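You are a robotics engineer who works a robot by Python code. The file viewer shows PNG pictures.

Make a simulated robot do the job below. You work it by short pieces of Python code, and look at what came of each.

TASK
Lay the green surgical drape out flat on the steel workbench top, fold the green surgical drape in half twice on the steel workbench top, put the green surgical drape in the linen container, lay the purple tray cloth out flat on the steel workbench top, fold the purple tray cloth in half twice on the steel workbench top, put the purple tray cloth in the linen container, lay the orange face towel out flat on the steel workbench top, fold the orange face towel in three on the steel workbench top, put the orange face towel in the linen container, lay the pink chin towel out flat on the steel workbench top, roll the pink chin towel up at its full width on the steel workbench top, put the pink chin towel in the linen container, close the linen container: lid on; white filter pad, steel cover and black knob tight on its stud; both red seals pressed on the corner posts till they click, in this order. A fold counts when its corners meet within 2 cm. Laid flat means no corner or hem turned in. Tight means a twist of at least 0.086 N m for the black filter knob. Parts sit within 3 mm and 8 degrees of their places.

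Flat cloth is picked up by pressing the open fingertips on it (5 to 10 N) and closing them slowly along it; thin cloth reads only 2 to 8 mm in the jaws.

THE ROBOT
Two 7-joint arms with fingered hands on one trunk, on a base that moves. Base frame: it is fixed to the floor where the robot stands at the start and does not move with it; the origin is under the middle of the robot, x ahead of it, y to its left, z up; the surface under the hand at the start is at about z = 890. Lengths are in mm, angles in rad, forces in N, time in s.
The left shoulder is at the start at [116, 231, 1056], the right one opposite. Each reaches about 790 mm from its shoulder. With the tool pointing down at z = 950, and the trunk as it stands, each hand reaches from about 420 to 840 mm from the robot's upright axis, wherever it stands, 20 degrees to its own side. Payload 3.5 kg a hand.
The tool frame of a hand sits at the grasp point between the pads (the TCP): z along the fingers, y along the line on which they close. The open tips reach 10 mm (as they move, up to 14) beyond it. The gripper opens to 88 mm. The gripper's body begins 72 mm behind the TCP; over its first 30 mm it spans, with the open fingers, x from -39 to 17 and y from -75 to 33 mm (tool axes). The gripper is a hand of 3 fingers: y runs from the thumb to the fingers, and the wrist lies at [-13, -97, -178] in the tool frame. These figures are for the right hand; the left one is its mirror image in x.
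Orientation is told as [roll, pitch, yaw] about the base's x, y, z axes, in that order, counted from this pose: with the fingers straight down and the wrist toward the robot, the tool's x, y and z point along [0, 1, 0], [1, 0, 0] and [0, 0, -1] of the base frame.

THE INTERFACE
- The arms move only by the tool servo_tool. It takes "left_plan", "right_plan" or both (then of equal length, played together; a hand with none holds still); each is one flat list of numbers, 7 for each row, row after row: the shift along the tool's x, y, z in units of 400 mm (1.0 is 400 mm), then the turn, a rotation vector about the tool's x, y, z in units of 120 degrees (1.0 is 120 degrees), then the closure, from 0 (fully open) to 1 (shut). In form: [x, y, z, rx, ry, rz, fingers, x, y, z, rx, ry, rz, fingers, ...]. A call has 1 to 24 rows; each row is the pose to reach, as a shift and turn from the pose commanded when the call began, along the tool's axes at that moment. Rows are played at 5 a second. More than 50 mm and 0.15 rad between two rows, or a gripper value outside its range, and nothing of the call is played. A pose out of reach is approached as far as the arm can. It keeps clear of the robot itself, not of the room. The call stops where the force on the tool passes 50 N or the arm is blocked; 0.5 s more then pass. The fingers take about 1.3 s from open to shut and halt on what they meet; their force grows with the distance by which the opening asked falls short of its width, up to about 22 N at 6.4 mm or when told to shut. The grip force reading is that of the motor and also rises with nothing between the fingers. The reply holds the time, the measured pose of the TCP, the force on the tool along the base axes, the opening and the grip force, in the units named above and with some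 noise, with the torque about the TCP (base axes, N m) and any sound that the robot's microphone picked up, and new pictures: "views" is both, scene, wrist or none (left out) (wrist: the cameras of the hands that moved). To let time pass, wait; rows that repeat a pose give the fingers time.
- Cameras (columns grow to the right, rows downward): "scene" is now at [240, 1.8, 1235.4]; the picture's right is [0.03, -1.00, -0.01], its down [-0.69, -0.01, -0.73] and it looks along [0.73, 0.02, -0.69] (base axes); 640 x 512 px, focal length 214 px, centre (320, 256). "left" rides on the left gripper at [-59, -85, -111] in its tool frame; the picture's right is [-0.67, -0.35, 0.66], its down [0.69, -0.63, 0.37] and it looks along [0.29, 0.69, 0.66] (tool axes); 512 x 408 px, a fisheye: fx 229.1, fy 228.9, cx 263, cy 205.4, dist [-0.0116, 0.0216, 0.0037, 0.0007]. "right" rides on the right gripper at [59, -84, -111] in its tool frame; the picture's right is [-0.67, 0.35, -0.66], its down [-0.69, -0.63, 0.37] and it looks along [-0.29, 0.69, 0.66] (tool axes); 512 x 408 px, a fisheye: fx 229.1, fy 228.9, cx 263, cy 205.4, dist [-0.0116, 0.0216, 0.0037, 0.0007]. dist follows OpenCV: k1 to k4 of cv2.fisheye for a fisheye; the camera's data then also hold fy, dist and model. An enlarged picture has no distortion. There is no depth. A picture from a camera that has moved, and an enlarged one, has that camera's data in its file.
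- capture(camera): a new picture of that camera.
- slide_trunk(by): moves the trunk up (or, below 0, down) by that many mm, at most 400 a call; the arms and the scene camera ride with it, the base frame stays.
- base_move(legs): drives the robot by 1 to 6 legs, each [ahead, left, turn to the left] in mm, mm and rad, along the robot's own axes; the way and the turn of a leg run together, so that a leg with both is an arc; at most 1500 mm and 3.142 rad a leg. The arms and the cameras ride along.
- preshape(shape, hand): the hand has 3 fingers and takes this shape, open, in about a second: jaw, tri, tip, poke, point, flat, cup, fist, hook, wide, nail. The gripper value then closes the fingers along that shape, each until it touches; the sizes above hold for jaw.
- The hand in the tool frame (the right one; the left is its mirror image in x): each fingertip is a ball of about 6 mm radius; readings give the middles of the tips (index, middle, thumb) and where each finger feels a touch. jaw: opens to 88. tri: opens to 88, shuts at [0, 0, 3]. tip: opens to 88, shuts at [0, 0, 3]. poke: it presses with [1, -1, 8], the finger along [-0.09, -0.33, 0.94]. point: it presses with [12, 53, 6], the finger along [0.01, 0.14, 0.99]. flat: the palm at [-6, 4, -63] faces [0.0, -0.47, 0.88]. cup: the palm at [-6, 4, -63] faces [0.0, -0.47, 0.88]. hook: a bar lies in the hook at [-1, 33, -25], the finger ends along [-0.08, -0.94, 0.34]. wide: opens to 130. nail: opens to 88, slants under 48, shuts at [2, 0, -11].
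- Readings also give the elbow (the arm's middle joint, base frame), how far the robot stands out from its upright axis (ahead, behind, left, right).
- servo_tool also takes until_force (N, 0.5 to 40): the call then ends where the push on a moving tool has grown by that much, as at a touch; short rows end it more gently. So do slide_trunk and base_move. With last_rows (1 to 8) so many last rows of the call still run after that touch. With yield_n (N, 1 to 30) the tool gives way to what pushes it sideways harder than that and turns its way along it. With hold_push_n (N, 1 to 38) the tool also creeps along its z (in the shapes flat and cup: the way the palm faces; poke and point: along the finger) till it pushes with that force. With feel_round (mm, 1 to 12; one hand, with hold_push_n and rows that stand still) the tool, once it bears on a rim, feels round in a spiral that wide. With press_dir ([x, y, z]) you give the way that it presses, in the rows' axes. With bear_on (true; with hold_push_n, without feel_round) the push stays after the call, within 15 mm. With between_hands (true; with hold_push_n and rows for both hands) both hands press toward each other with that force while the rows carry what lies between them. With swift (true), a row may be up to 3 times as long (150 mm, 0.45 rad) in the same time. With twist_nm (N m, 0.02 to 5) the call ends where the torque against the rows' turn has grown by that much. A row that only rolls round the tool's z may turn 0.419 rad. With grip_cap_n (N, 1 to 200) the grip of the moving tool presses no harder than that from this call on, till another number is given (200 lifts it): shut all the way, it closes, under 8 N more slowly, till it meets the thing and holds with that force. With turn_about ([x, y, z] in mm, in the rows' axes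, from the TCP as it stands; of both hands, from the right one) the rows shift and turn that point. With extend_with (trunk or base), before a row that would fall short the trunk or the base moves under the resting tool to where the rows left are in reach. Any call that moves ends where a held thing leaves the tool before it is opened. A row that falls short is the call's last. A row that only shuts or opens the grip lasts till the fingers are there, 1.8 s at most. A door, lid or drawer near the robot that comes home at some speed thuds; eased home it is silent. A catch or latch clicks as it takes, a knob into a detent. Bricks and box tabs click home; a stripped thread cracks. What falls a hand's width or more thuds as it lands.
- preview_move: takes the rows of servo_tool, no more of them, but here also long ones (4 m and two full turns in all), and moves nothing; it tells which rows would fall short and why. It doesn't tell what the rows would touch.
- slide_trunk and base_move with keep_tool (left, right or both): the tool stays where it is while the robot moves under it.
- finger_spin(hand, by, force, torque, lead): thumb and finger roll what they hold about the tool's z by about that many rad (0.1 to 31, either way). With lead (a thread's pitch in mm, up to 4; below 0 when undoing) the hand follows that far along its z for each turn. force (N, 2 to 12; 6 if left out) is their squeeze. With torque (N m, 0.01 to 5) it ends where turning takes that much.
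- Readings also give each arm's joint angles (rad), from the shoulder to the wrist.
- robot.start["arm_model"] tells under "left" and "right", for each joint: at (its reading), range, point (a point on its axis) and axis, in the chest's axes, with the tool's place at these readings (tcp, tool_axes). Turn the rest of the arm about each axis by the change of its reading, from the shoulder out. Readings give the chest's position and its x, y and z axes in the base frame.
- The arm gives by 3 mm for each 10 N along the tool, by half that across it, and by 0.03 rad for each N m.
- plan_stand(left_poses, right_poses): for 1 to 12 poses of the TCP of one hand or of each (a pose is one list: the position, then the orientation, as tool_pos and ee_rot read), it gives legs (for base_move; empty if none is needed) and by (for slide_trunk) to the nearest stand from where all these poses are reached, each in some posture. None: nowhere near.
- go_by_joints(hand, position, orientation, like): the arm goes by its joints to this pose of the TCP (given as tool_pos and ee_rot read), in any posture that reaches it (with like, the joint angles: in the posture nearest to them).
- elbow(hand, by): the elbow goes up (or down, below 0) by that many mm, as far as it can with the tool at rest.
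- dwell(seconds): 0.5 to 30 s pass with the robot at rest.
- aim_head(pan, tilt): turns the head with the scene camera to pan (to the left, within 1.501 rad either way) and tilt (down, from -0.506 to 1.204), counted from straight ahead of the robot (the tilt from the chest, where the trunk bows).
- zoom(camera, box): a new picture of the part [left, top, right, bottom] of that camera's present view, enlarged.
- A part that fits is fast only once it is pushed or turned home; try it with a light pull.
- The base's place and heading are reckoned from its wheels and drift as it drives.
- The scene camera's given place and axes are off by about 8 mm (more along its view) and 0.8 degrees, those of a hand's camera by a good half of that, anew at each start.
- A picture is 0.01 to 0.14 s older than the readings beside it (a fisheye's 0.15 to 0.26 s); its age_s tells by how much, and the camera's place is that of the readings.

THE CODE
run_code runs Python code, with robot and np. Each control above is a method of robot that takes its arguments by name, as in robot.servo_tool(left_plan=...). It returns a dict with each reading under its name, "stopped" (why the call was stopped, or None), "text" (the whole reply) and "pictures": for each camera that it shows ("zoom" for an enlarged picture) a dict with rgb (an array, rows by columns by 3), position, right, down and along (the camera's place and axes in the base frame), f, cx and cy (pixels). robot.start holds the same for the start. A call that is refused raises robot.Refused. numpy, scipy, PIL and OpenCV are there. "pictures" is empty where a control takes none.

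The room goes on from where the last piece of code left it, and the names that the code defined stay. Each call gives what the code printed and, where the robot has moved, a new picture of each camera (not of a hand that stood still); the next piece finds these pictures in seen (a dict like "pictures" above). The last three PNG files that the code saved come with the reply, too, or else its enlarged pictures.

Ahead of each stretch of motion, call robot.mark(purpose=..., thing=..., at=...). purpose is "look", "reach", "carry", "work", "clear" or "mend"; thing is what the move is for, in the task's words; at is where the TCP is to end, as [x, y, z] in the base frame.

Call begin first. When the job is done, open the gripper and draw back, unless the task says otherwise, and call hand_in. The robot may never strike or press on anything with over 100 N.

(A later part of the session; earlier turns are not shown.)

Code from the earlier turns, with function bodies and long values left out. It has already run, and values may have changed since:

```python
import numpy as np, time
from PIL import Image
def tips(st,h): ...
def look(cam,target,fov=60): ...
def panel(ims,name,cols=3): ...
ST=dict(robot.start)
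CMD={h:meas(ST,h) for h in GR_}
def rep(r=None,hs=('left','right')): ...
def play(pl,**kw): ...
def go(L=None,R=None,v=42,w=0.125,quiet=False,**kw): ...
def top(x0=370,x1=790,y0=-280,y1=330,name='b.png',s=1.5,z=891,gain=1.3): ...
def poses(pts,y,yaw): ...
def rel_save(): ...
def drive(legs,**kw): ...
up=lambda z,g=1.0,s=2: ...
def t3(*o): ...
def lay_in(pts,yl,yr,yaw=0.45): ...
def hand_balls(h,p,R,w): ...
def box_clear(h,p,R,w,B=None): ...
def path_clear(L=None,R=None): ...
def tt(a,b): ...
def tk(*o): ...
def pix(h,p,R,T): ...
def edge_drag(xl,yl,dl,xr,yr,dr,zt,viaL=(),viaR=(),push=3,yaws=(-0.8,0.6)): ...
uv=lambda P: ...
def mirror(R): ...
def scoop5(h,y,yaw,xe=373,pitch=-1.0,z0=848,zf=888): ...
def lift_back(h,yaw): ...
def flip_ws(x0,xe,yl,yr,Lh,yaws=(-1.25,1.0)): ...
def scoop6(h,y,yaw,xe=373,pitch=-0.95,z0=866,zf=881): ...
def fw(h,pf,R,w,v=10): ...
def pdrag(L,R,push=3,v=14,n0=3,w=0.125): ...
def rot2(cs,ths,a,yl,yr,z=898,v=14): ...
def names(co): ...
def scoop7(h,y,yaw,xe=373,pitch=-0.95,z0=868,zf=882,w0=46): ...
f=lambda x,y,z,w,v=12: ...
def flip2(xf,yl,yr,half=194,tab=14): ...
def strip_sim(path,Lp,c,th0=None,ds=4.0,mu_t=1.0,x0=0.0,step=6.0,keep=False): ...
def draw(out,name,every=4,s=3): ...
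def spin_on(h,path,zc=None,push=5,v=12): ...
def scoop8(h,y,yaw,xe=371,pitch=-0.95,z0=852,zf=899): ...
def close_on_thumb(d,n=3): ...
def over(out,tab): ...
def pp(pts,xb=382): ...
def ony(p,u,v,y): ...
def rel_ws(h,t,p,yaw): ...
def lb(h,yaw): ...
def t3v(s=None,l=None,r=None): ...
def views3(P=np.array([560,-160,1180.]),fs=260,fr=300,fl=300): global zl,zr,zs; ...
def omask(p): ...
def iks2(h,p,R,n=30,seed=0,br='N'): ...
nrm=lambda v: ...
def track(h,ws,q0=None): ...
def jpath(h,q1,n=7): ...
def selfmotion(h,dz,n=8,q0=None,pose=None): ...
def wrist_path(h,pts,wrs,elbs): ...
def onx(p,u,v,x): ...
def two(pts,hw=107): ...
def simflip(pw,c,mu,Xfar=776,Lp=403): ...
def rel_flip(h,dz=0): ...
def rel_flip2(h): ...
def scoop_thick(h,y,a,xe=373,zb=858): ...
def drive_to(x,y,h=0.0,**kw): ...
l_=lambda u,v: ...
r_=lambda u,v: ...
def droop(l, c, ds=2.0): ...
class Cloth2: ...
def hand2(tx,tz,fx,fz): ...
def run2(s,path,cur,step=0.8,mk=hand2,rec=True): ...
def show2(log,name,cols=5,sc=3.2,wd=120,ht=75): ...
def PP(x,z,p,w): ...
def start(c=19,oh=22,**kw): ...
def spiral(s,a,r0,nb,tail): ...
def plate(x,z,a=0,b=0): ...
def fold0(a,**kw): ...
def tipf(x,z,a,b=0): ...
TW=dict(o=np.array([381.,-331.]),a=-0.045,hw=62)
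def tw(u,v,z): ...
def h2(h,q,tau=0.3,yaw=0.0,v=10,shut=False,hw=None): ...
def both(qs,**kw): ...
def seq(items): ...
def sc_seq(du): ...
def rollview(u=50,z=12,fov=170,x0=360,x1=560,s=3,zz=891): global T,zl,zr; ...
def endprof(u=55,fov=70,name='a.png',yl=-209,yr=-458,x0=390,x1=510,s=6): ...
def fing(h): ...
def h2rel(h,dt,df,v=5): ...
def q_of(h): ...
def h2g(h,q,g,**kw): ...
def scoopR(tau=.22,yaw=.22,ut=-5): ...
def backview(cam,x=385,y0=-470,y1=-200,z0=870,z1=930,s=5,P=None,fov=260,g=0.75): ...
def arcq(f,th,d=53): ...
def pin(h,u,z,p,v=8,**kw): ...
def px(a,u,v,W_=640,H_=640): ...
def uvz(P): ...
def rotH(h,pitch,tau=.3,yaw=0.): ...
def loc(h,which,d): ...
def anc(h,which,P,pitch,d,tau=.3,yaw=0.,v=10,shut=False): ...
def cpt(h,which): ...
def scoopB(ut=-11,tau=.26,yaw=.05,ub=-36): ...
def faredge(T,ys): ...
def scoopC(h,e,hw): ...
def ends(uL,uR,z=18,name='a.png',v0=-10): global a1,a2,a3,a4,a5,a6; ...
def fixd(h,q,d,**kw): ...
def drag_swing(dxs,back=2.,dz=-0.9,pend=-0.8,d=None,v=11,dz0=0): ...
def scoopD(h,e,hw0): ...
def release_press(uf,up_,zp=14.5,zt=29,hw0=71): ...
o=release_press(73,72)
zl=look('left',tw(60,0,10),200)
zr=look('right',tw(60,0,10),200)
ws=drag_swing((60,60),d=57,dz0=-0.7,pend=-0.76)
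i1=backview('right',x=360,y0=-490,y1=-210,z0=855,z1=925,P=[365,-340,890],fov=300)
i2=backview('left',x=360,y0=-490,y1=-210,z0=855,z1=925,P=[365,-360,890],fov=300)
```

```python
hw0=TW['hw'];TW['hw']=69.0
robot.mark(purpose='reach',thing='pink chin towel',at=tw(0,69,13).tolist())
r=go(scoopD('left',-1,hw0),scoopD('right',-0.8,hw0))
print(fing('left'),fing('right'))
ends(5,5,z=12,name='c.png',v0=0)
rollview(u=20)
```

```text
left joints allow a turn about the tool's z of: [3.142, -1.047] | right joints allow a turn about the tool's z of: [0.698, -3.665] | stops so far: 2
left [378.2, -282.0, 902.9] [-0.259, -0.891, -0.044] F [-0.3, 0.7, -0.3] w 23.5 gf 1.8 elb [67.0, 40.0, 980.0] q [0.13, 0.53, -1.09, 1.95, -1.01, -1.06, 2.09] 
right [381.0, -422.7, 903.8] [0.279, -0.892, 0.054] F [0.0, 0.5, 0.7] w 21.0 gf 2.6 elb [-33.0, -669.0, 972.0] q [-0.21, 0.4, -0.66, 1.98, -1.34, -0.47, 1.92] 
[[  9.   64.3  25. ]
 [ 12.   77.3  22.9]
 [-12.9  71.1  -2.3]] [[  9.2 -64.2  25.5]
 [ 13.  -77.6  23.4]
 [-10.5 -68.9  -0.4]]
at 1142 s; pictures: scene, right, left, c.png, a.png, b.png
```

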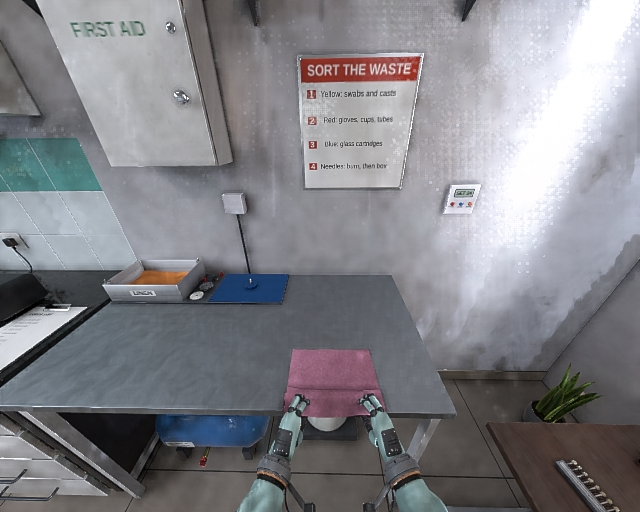

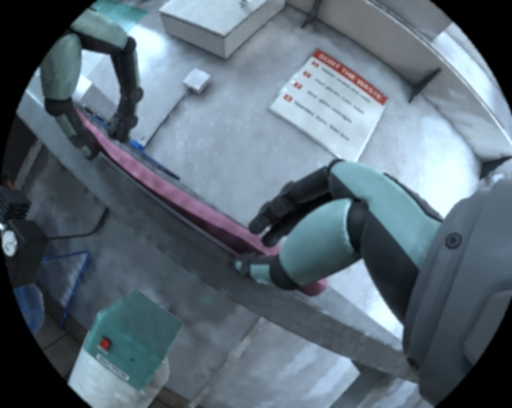

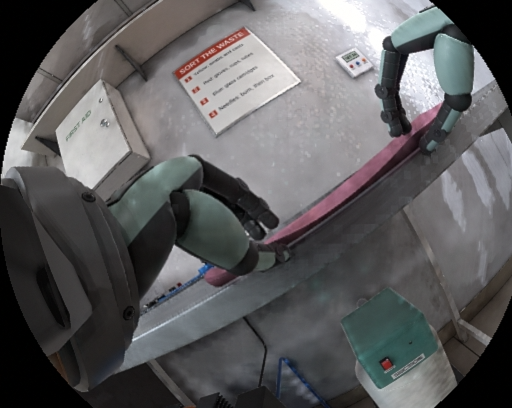

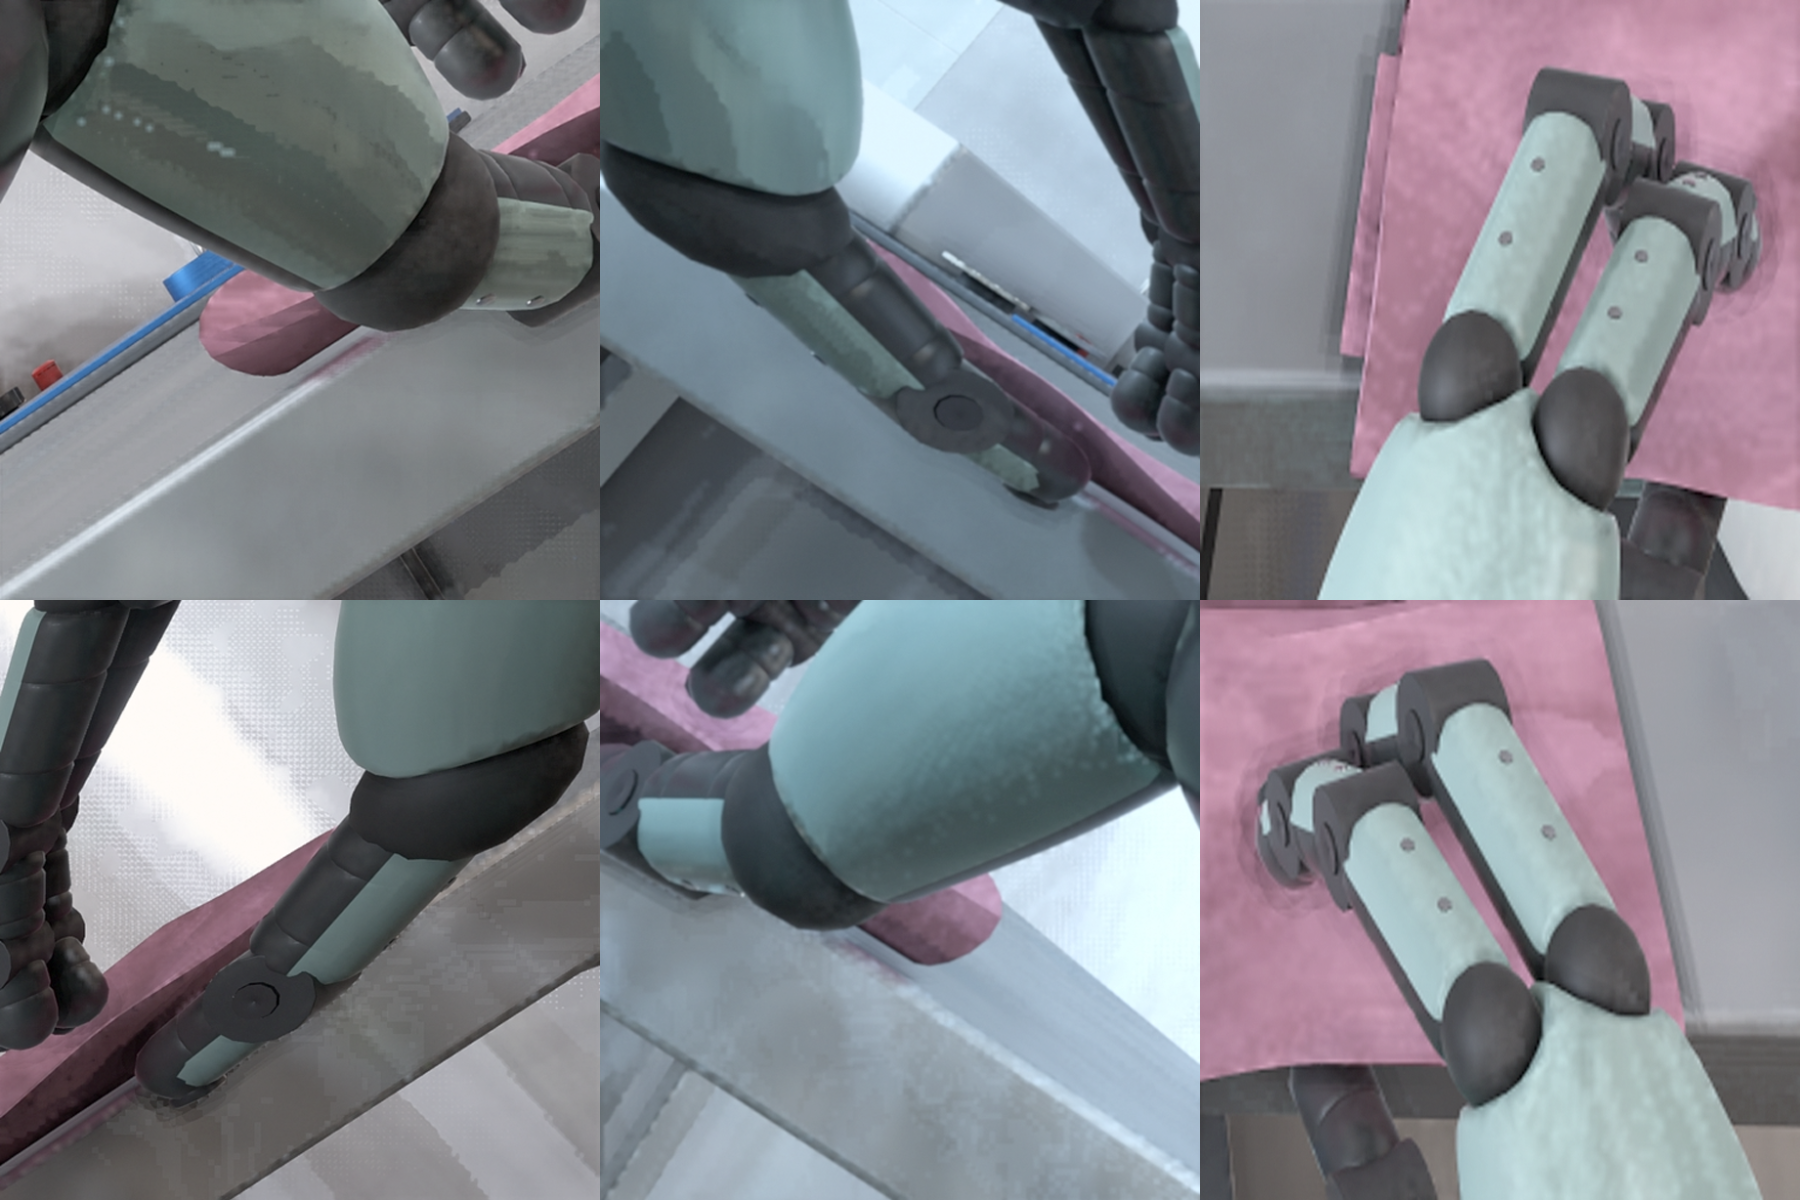

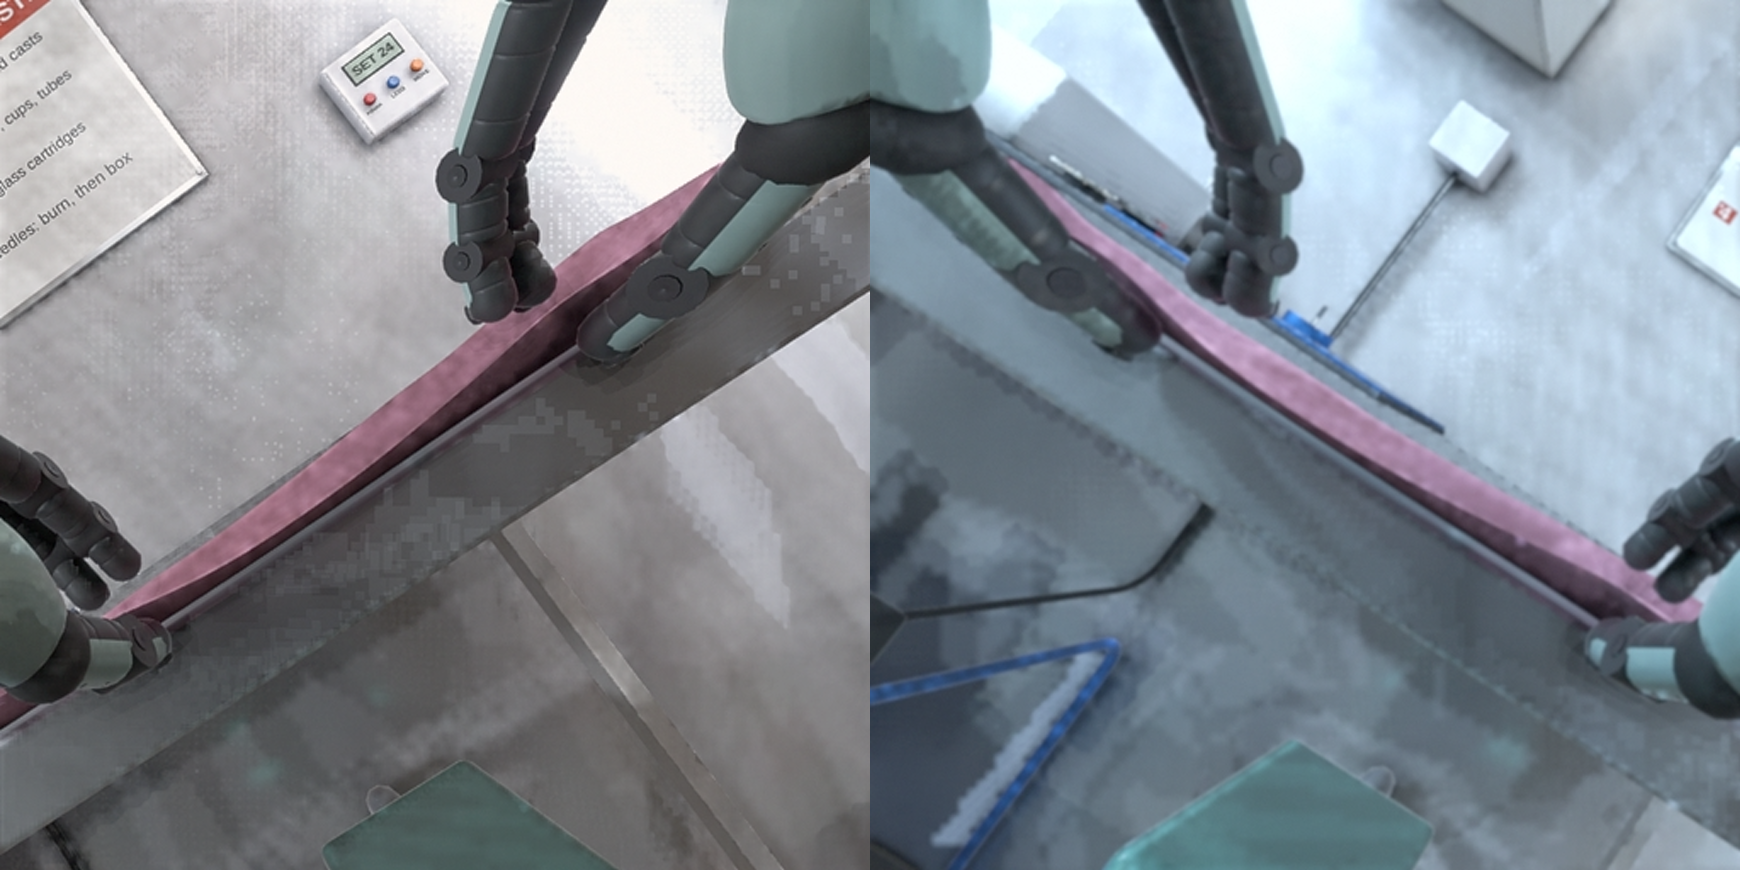

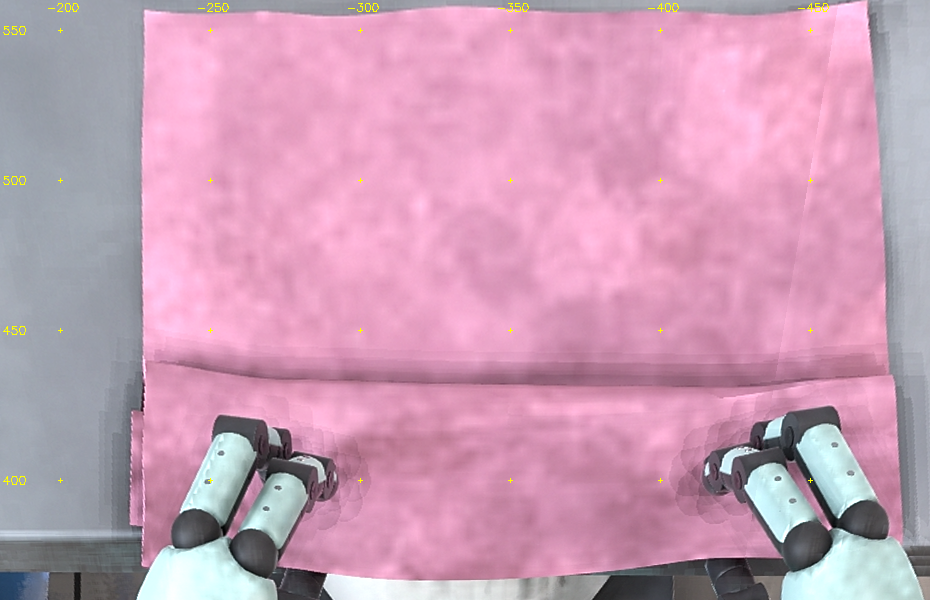

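```python
s_={'left':np.array([-1.0,0,0.5]),'right':np.array([-1.8,0,0.3])}
robot.mark(purpose='reach',thing='pink chin towel',at=(CMD['left'][0]+s_['left']).tolist())
r=play({h:[(CMD[h][0]+s_[h],CMD[h][1],1.0)]*4 for h in('left','right')});rep(r)
print(fing('left'),fing('right'))
ends(5,5,z=12,name='c.png',v0=0)
rollview(u=20)
```

```text
left joints allow a turn about the tool's z of: [3.142, -1.047] | right joints allow a turn about the tool's z of: [0.698, -3.665] | stops so far: 2
left [377.8, -282.3, 902.4] [-0.259, -0.891, -0.044] F [-0.5, 0.1, -0.1] w 0.2 gf 13.2 elb [67.0, 40.0, 980.0] q [0.13, 0.53, -1.09, 1.95, -1.0, -1.06, 2.09] 
right [379.0, -423.5, 904.1] [0.278, -0.891, 0.054] F [0.2, 1.2, 1.5] w 0.1 gf 7.4 elb [-34.0, -668.0, 972.0] q [-0.21, 0.4, -0.66, 1.99, -1.33, -0.47, 1.91] 
[[ 1.2 63.8 13.7]
 [ 6.  77.9 11.4]
 [-4.7 70.8  5.1]] [[ -0.7 -65.5  15.8]
 [  4.9 -79.9  11.7]
 [ -9.1 -70.8   3.8]]
at 1143 s; pictures: scene, right, left, c.png, a.png, b.png
```

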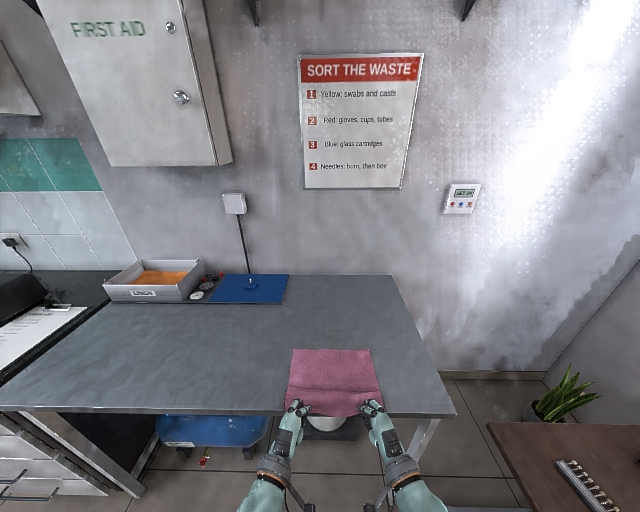

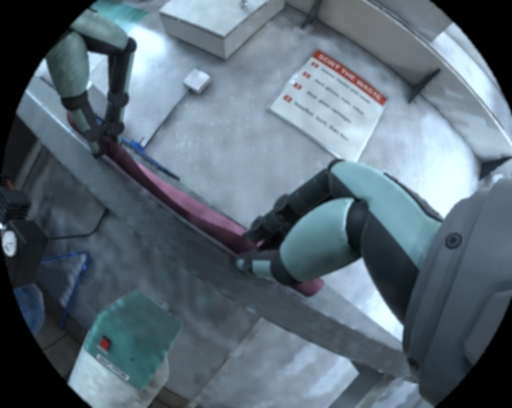

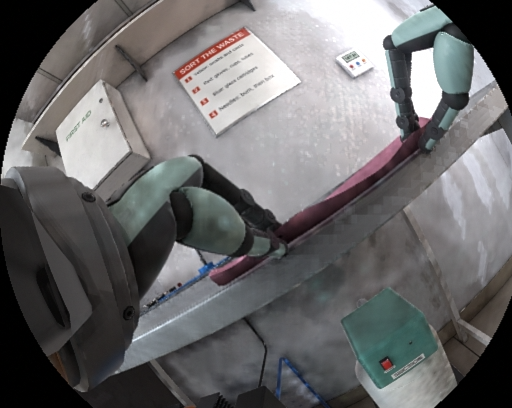

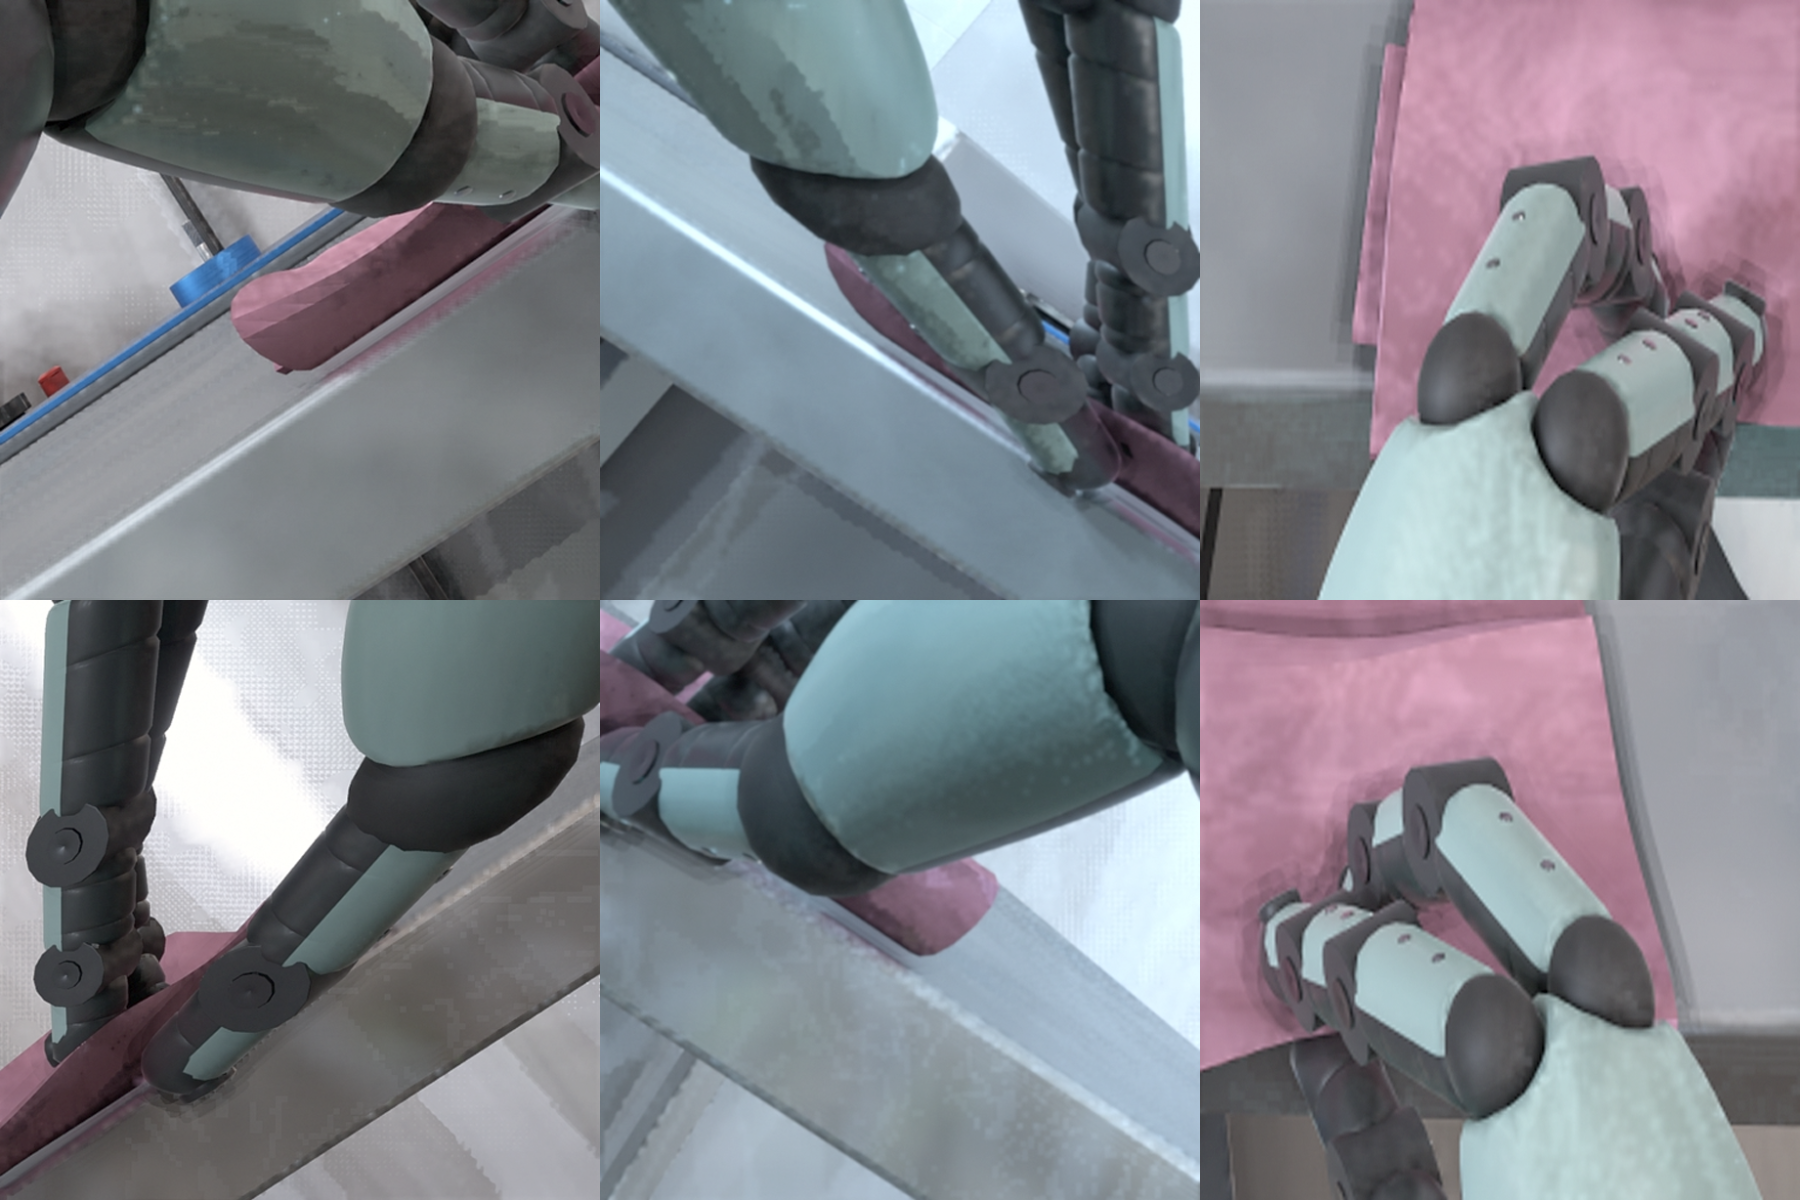

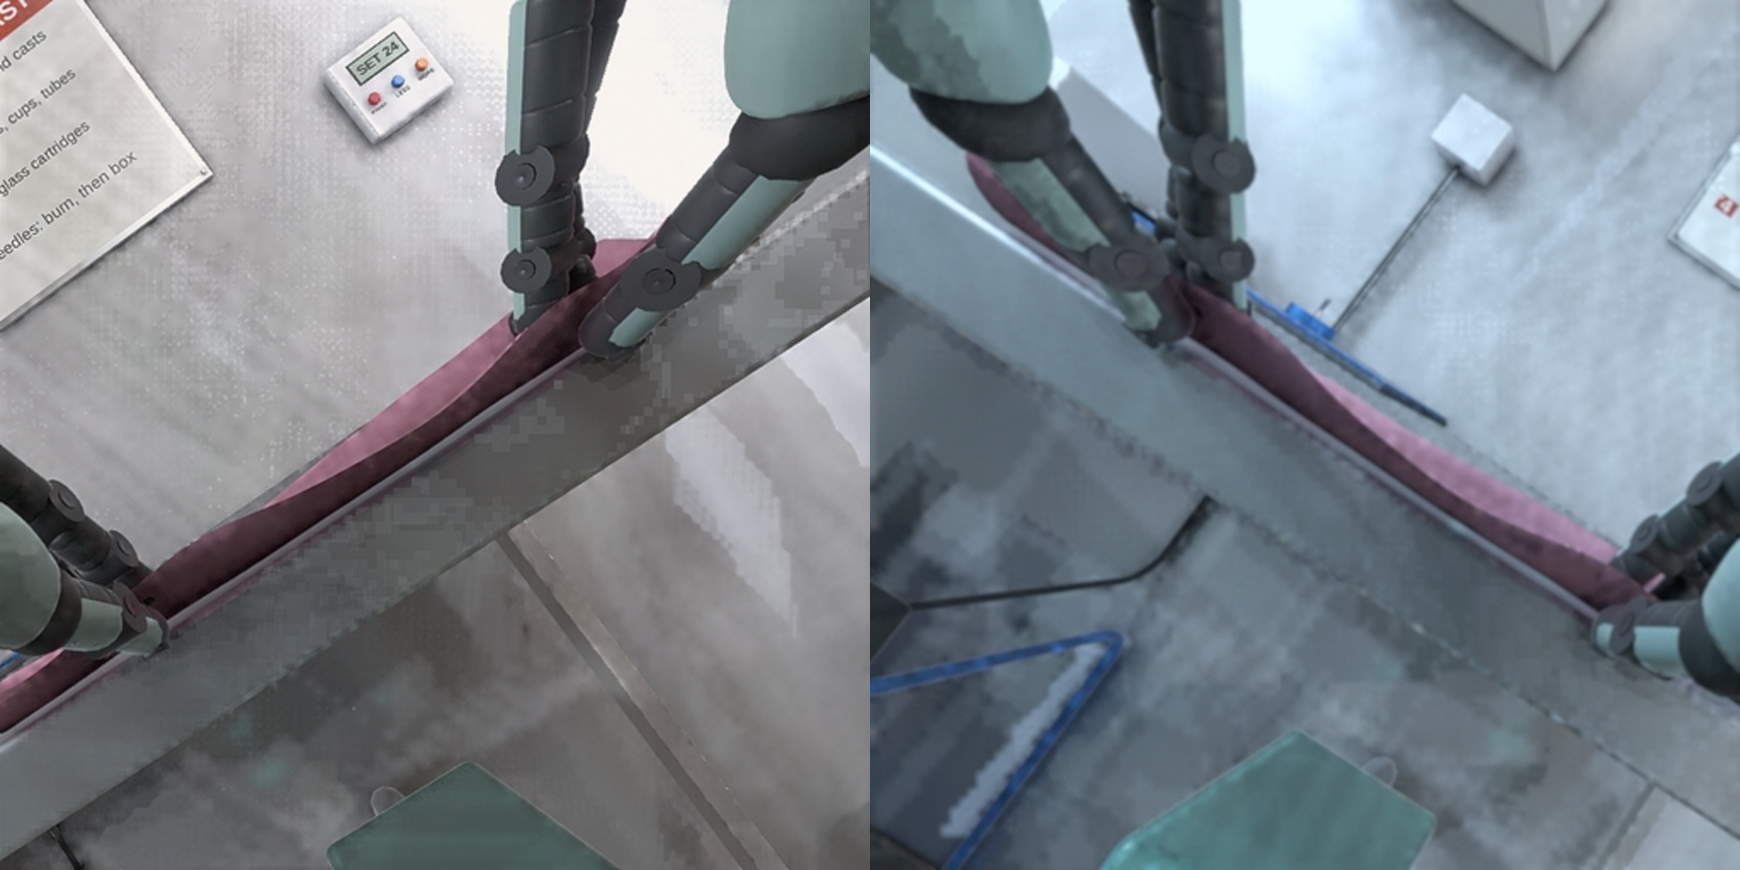

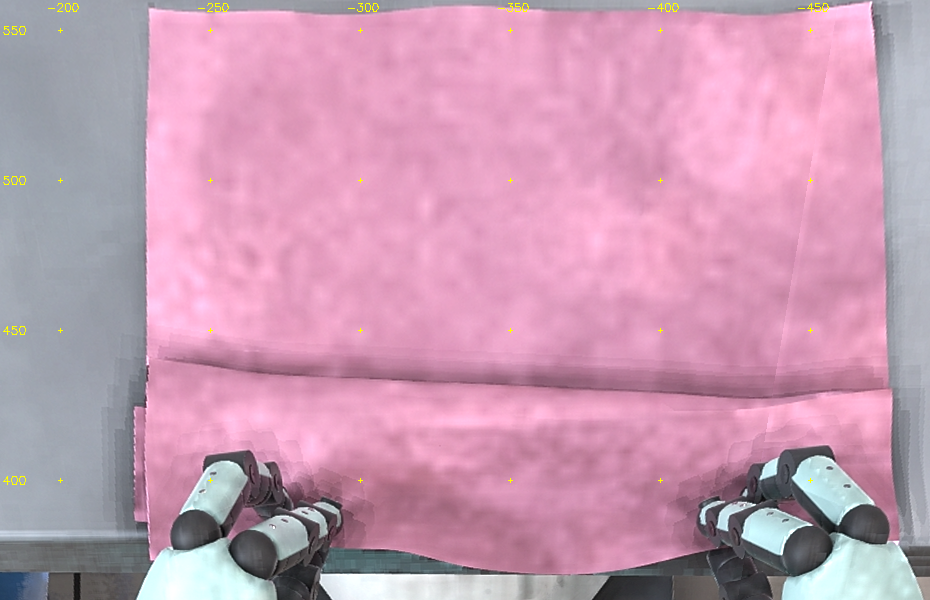

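```python
arc=[(12,26,-.5),(30,41,-.15),(50,48,.2)]
off={'left':2,'right':-1}
robot.mark(purpose='work',thing='pink chin towel',at=tw(52,70,48).tolist())
ws={h:[pin(h,u+off[h],z,p,v=9,tau=.25,yaw=yw,hw=70.0) for (u,z,p),yw in zip(arc,(.035,.015,0))] for h in('left','right')}
r=go(ws['left'],ws['right'])
print(fing('left'),fing('right'))
ends(45,42,z=22,name='c.png',v0=0)
rollview(u=45,z=20)
```

```text
left joints allow a turn about the tool's z of: [3.142, -0.698] | right joints allow a turn about the tool's z of: [0.698, -2.967] | stops so far: 2
left [434.6, -280.2, 939.0] [-0.248, 0.2, 0.011] F [0.2, -0.1, -0.5] w 0.2 gf 5.3 elb [190.0, -38.0, 996.0] q [0.5, 0.26, -0.52, 1.92, 1.0, -2.04, 1.58] 
right [434.0, -421.5, 938.7] [0.256, 0.198, 0.016] F [-0.1, 0.7, 0.4] w 0.1 gf 13.0 elb [170.0, -638.0, 993.0] q [0.42, 0.3, -0.39, 1.98, 1.06, -2.04, 1.44] 
[[56.5 65.1 47.2]
 [56.9 78.6 41.2]
 [45.9 70.3 47.4]] [[ 53.5 -62.9  47.1]
 [ 52.9 -78.5  44.3]
 [ 42.1 -69.1  49. ]]
at 1152 s; pictures: scene, right, left, c.png, a.png, b.png
```

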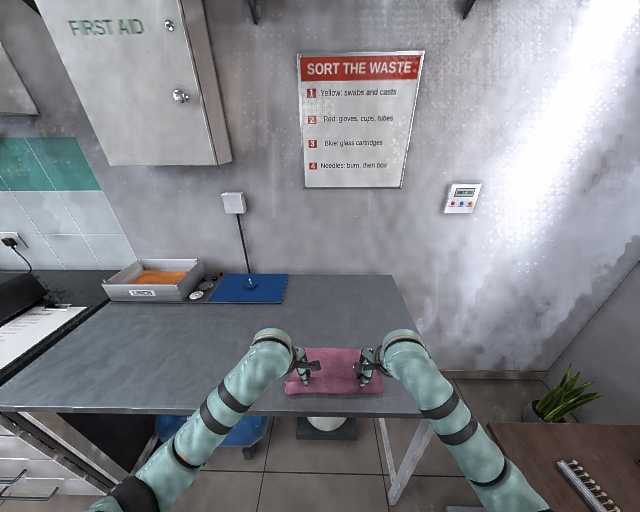

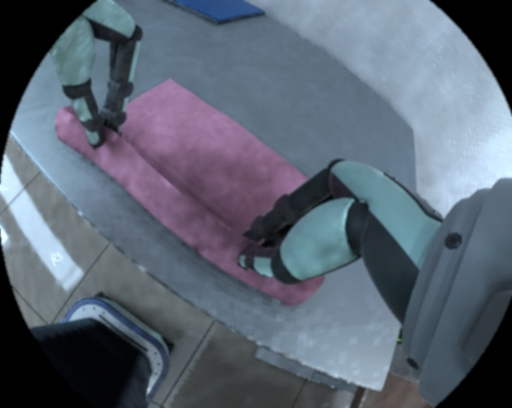

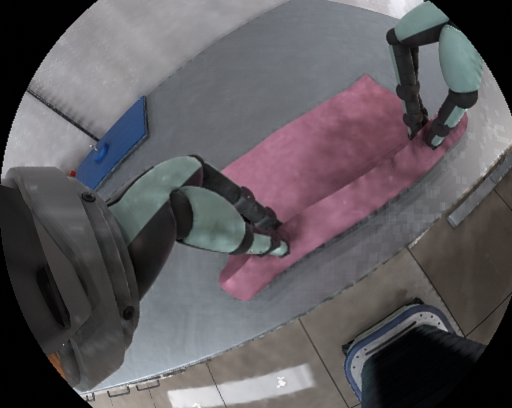

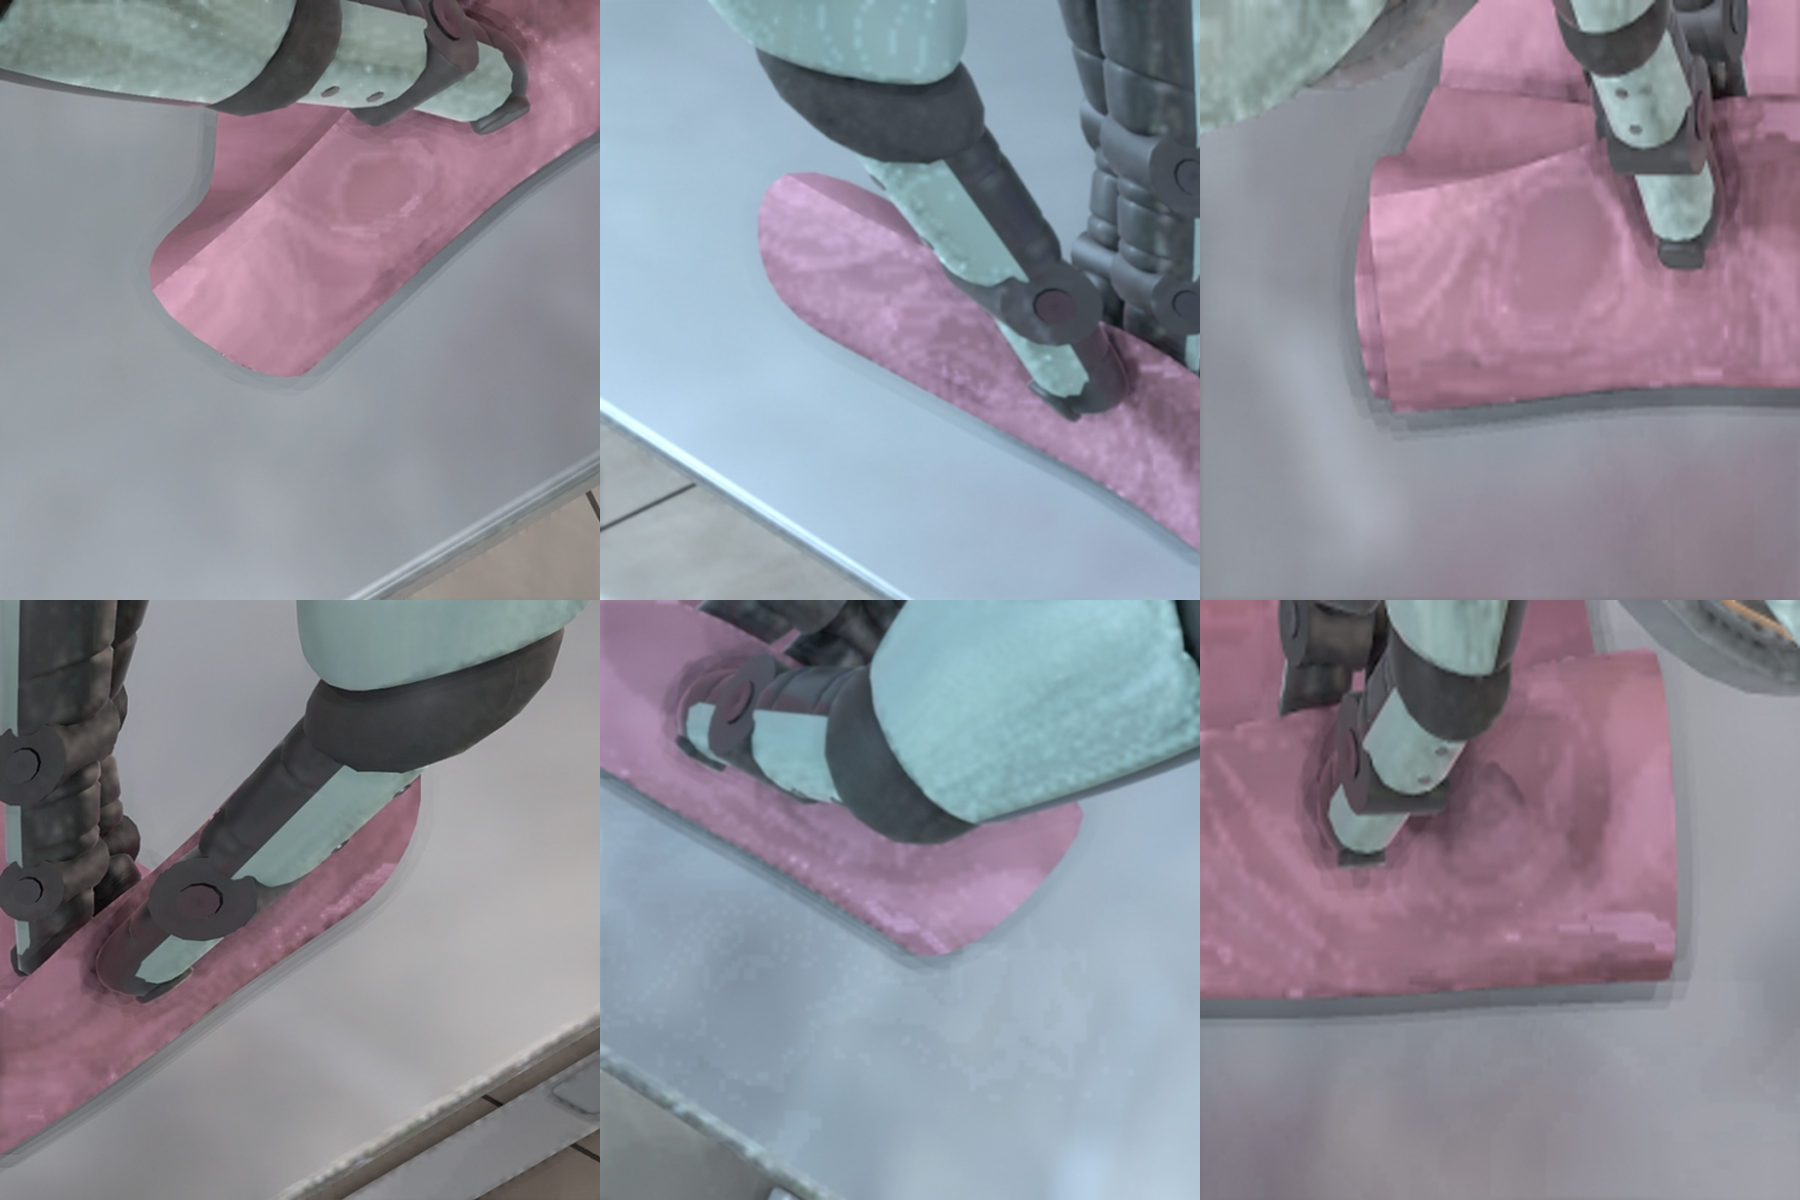

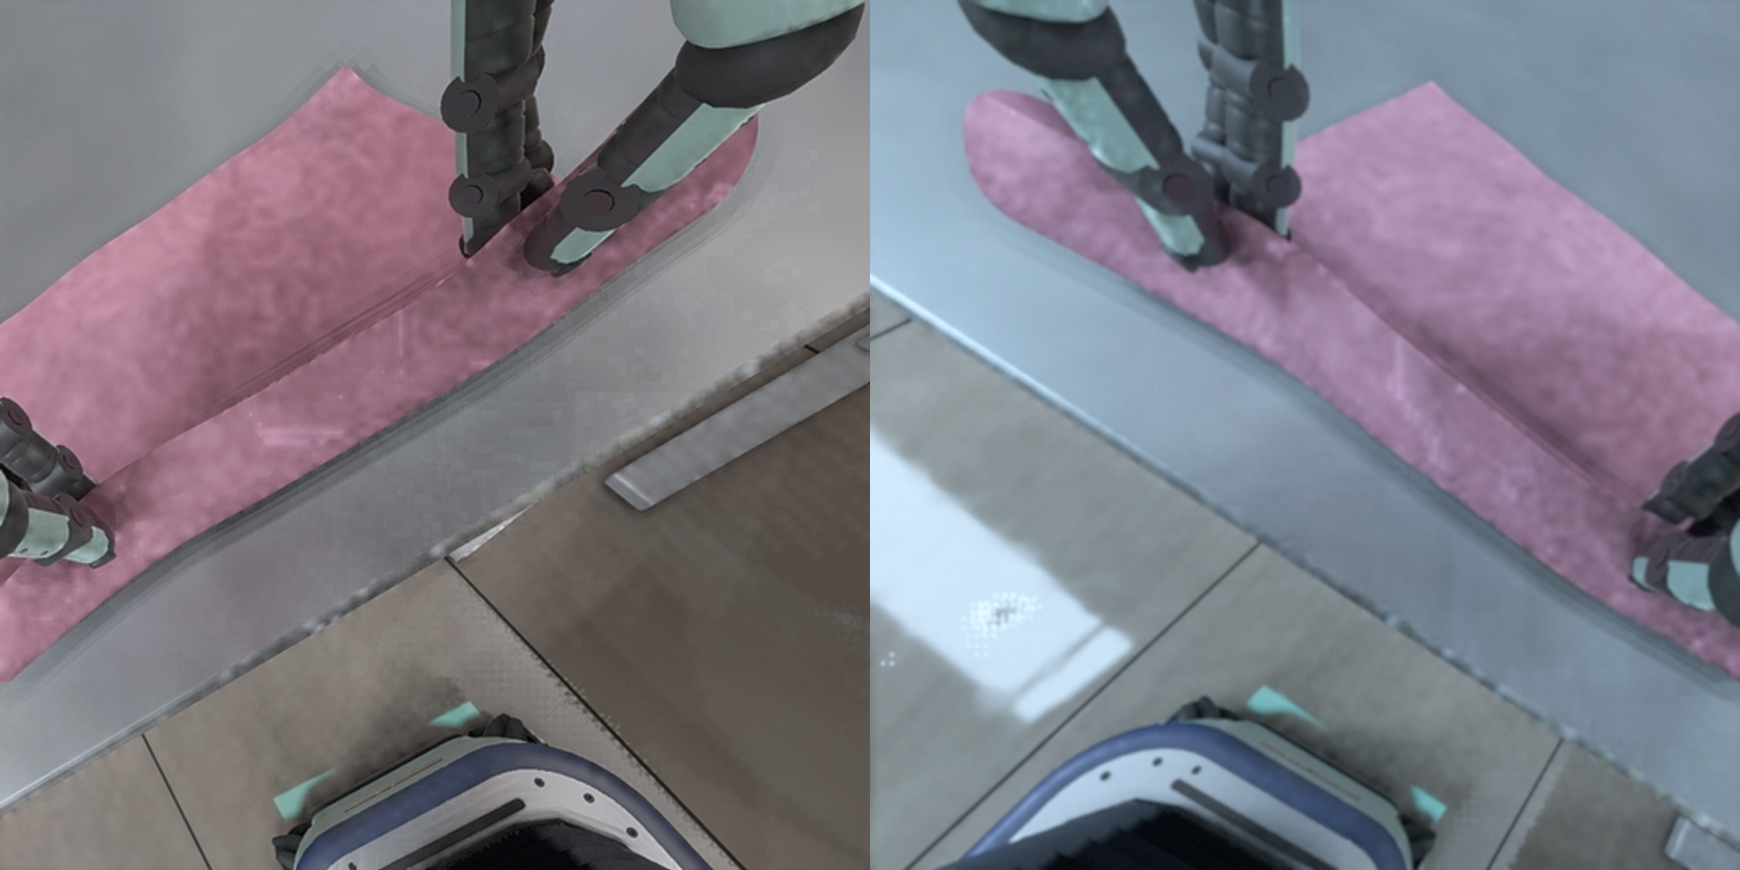

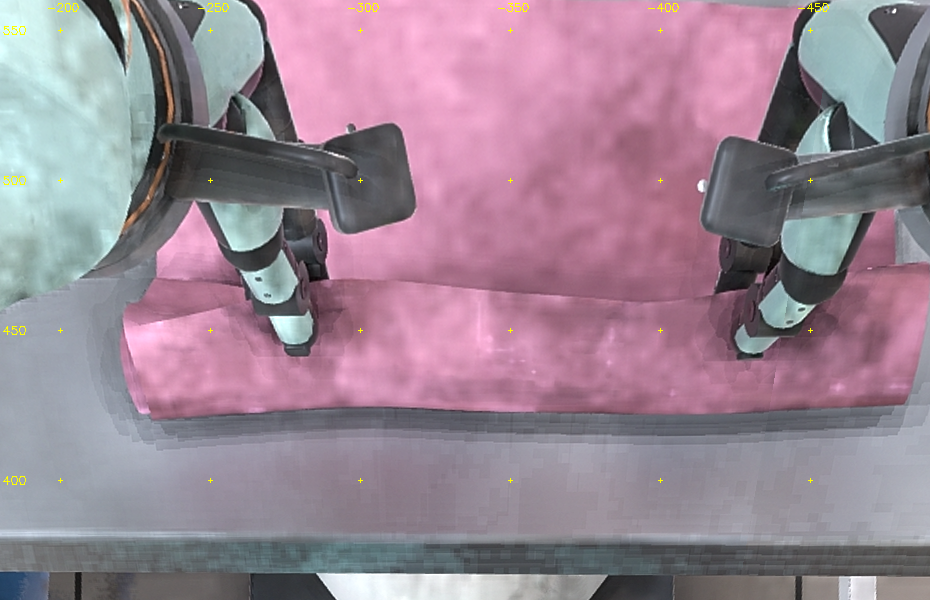

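```python
arc=[(68,44,.5),(77,36,.6),(80,27,.64)]
off={'left':2,'right':-0.5}
robot.mark(purpose='work',thing='pink chin towel',at=tw(82,70,27).tolist())
ws={h:[pin(h,u+off[h],z,p,v=8,tau=.25,yaw=0,hw=70.5) for (u,z,p) in arc] for h in('left','right')}
r=go(ws['left'],ws['right'])
print(fing('left'),fing('right'))
ends(65,63,z=18,name='c.png',v0=0)
rollview(u=65,z=18,x0=380,x1=580)
```

```text
left joints allow a turn about the tool's z of: [1.745, -1.222] | right joints allow a turn about the tool's z of: [1.571, -1.745] | stops so far: 2
left [465.8, -280.7, 915.7] [-0.253, 0.637, 0.009] F [-1.1, 0.3, 0.1] w 0.2 gf 4.9 elb [254.0, -64.0, 1046.0] q [0.76, 0.22, -0.45, 1.4, 1.44, -2.18, 1.61] 
right [466.1, -422.6, 916.1] [0.257, 0.638, 0.019] F [-0.6, -0.7, -0.2] w 0.1 gf 12.9 elb [238.0, -602.0, 1034.0] q [0.69, 0.23, -0.32, 1.44, 1.46, -2.29, 1.53] 
[[84.9 63.5 23.5]
 [82.6 78.4 18.4]
 [75.7 69.2 28.3]] [[ 84.3 -64.3  24.2]
 [ 82.7 -79.9  22. ]
 [ 74.8 -70.5  30.8]]
at 1154 s; pictures: scene, right, left, c.png, a.png, b.png
```

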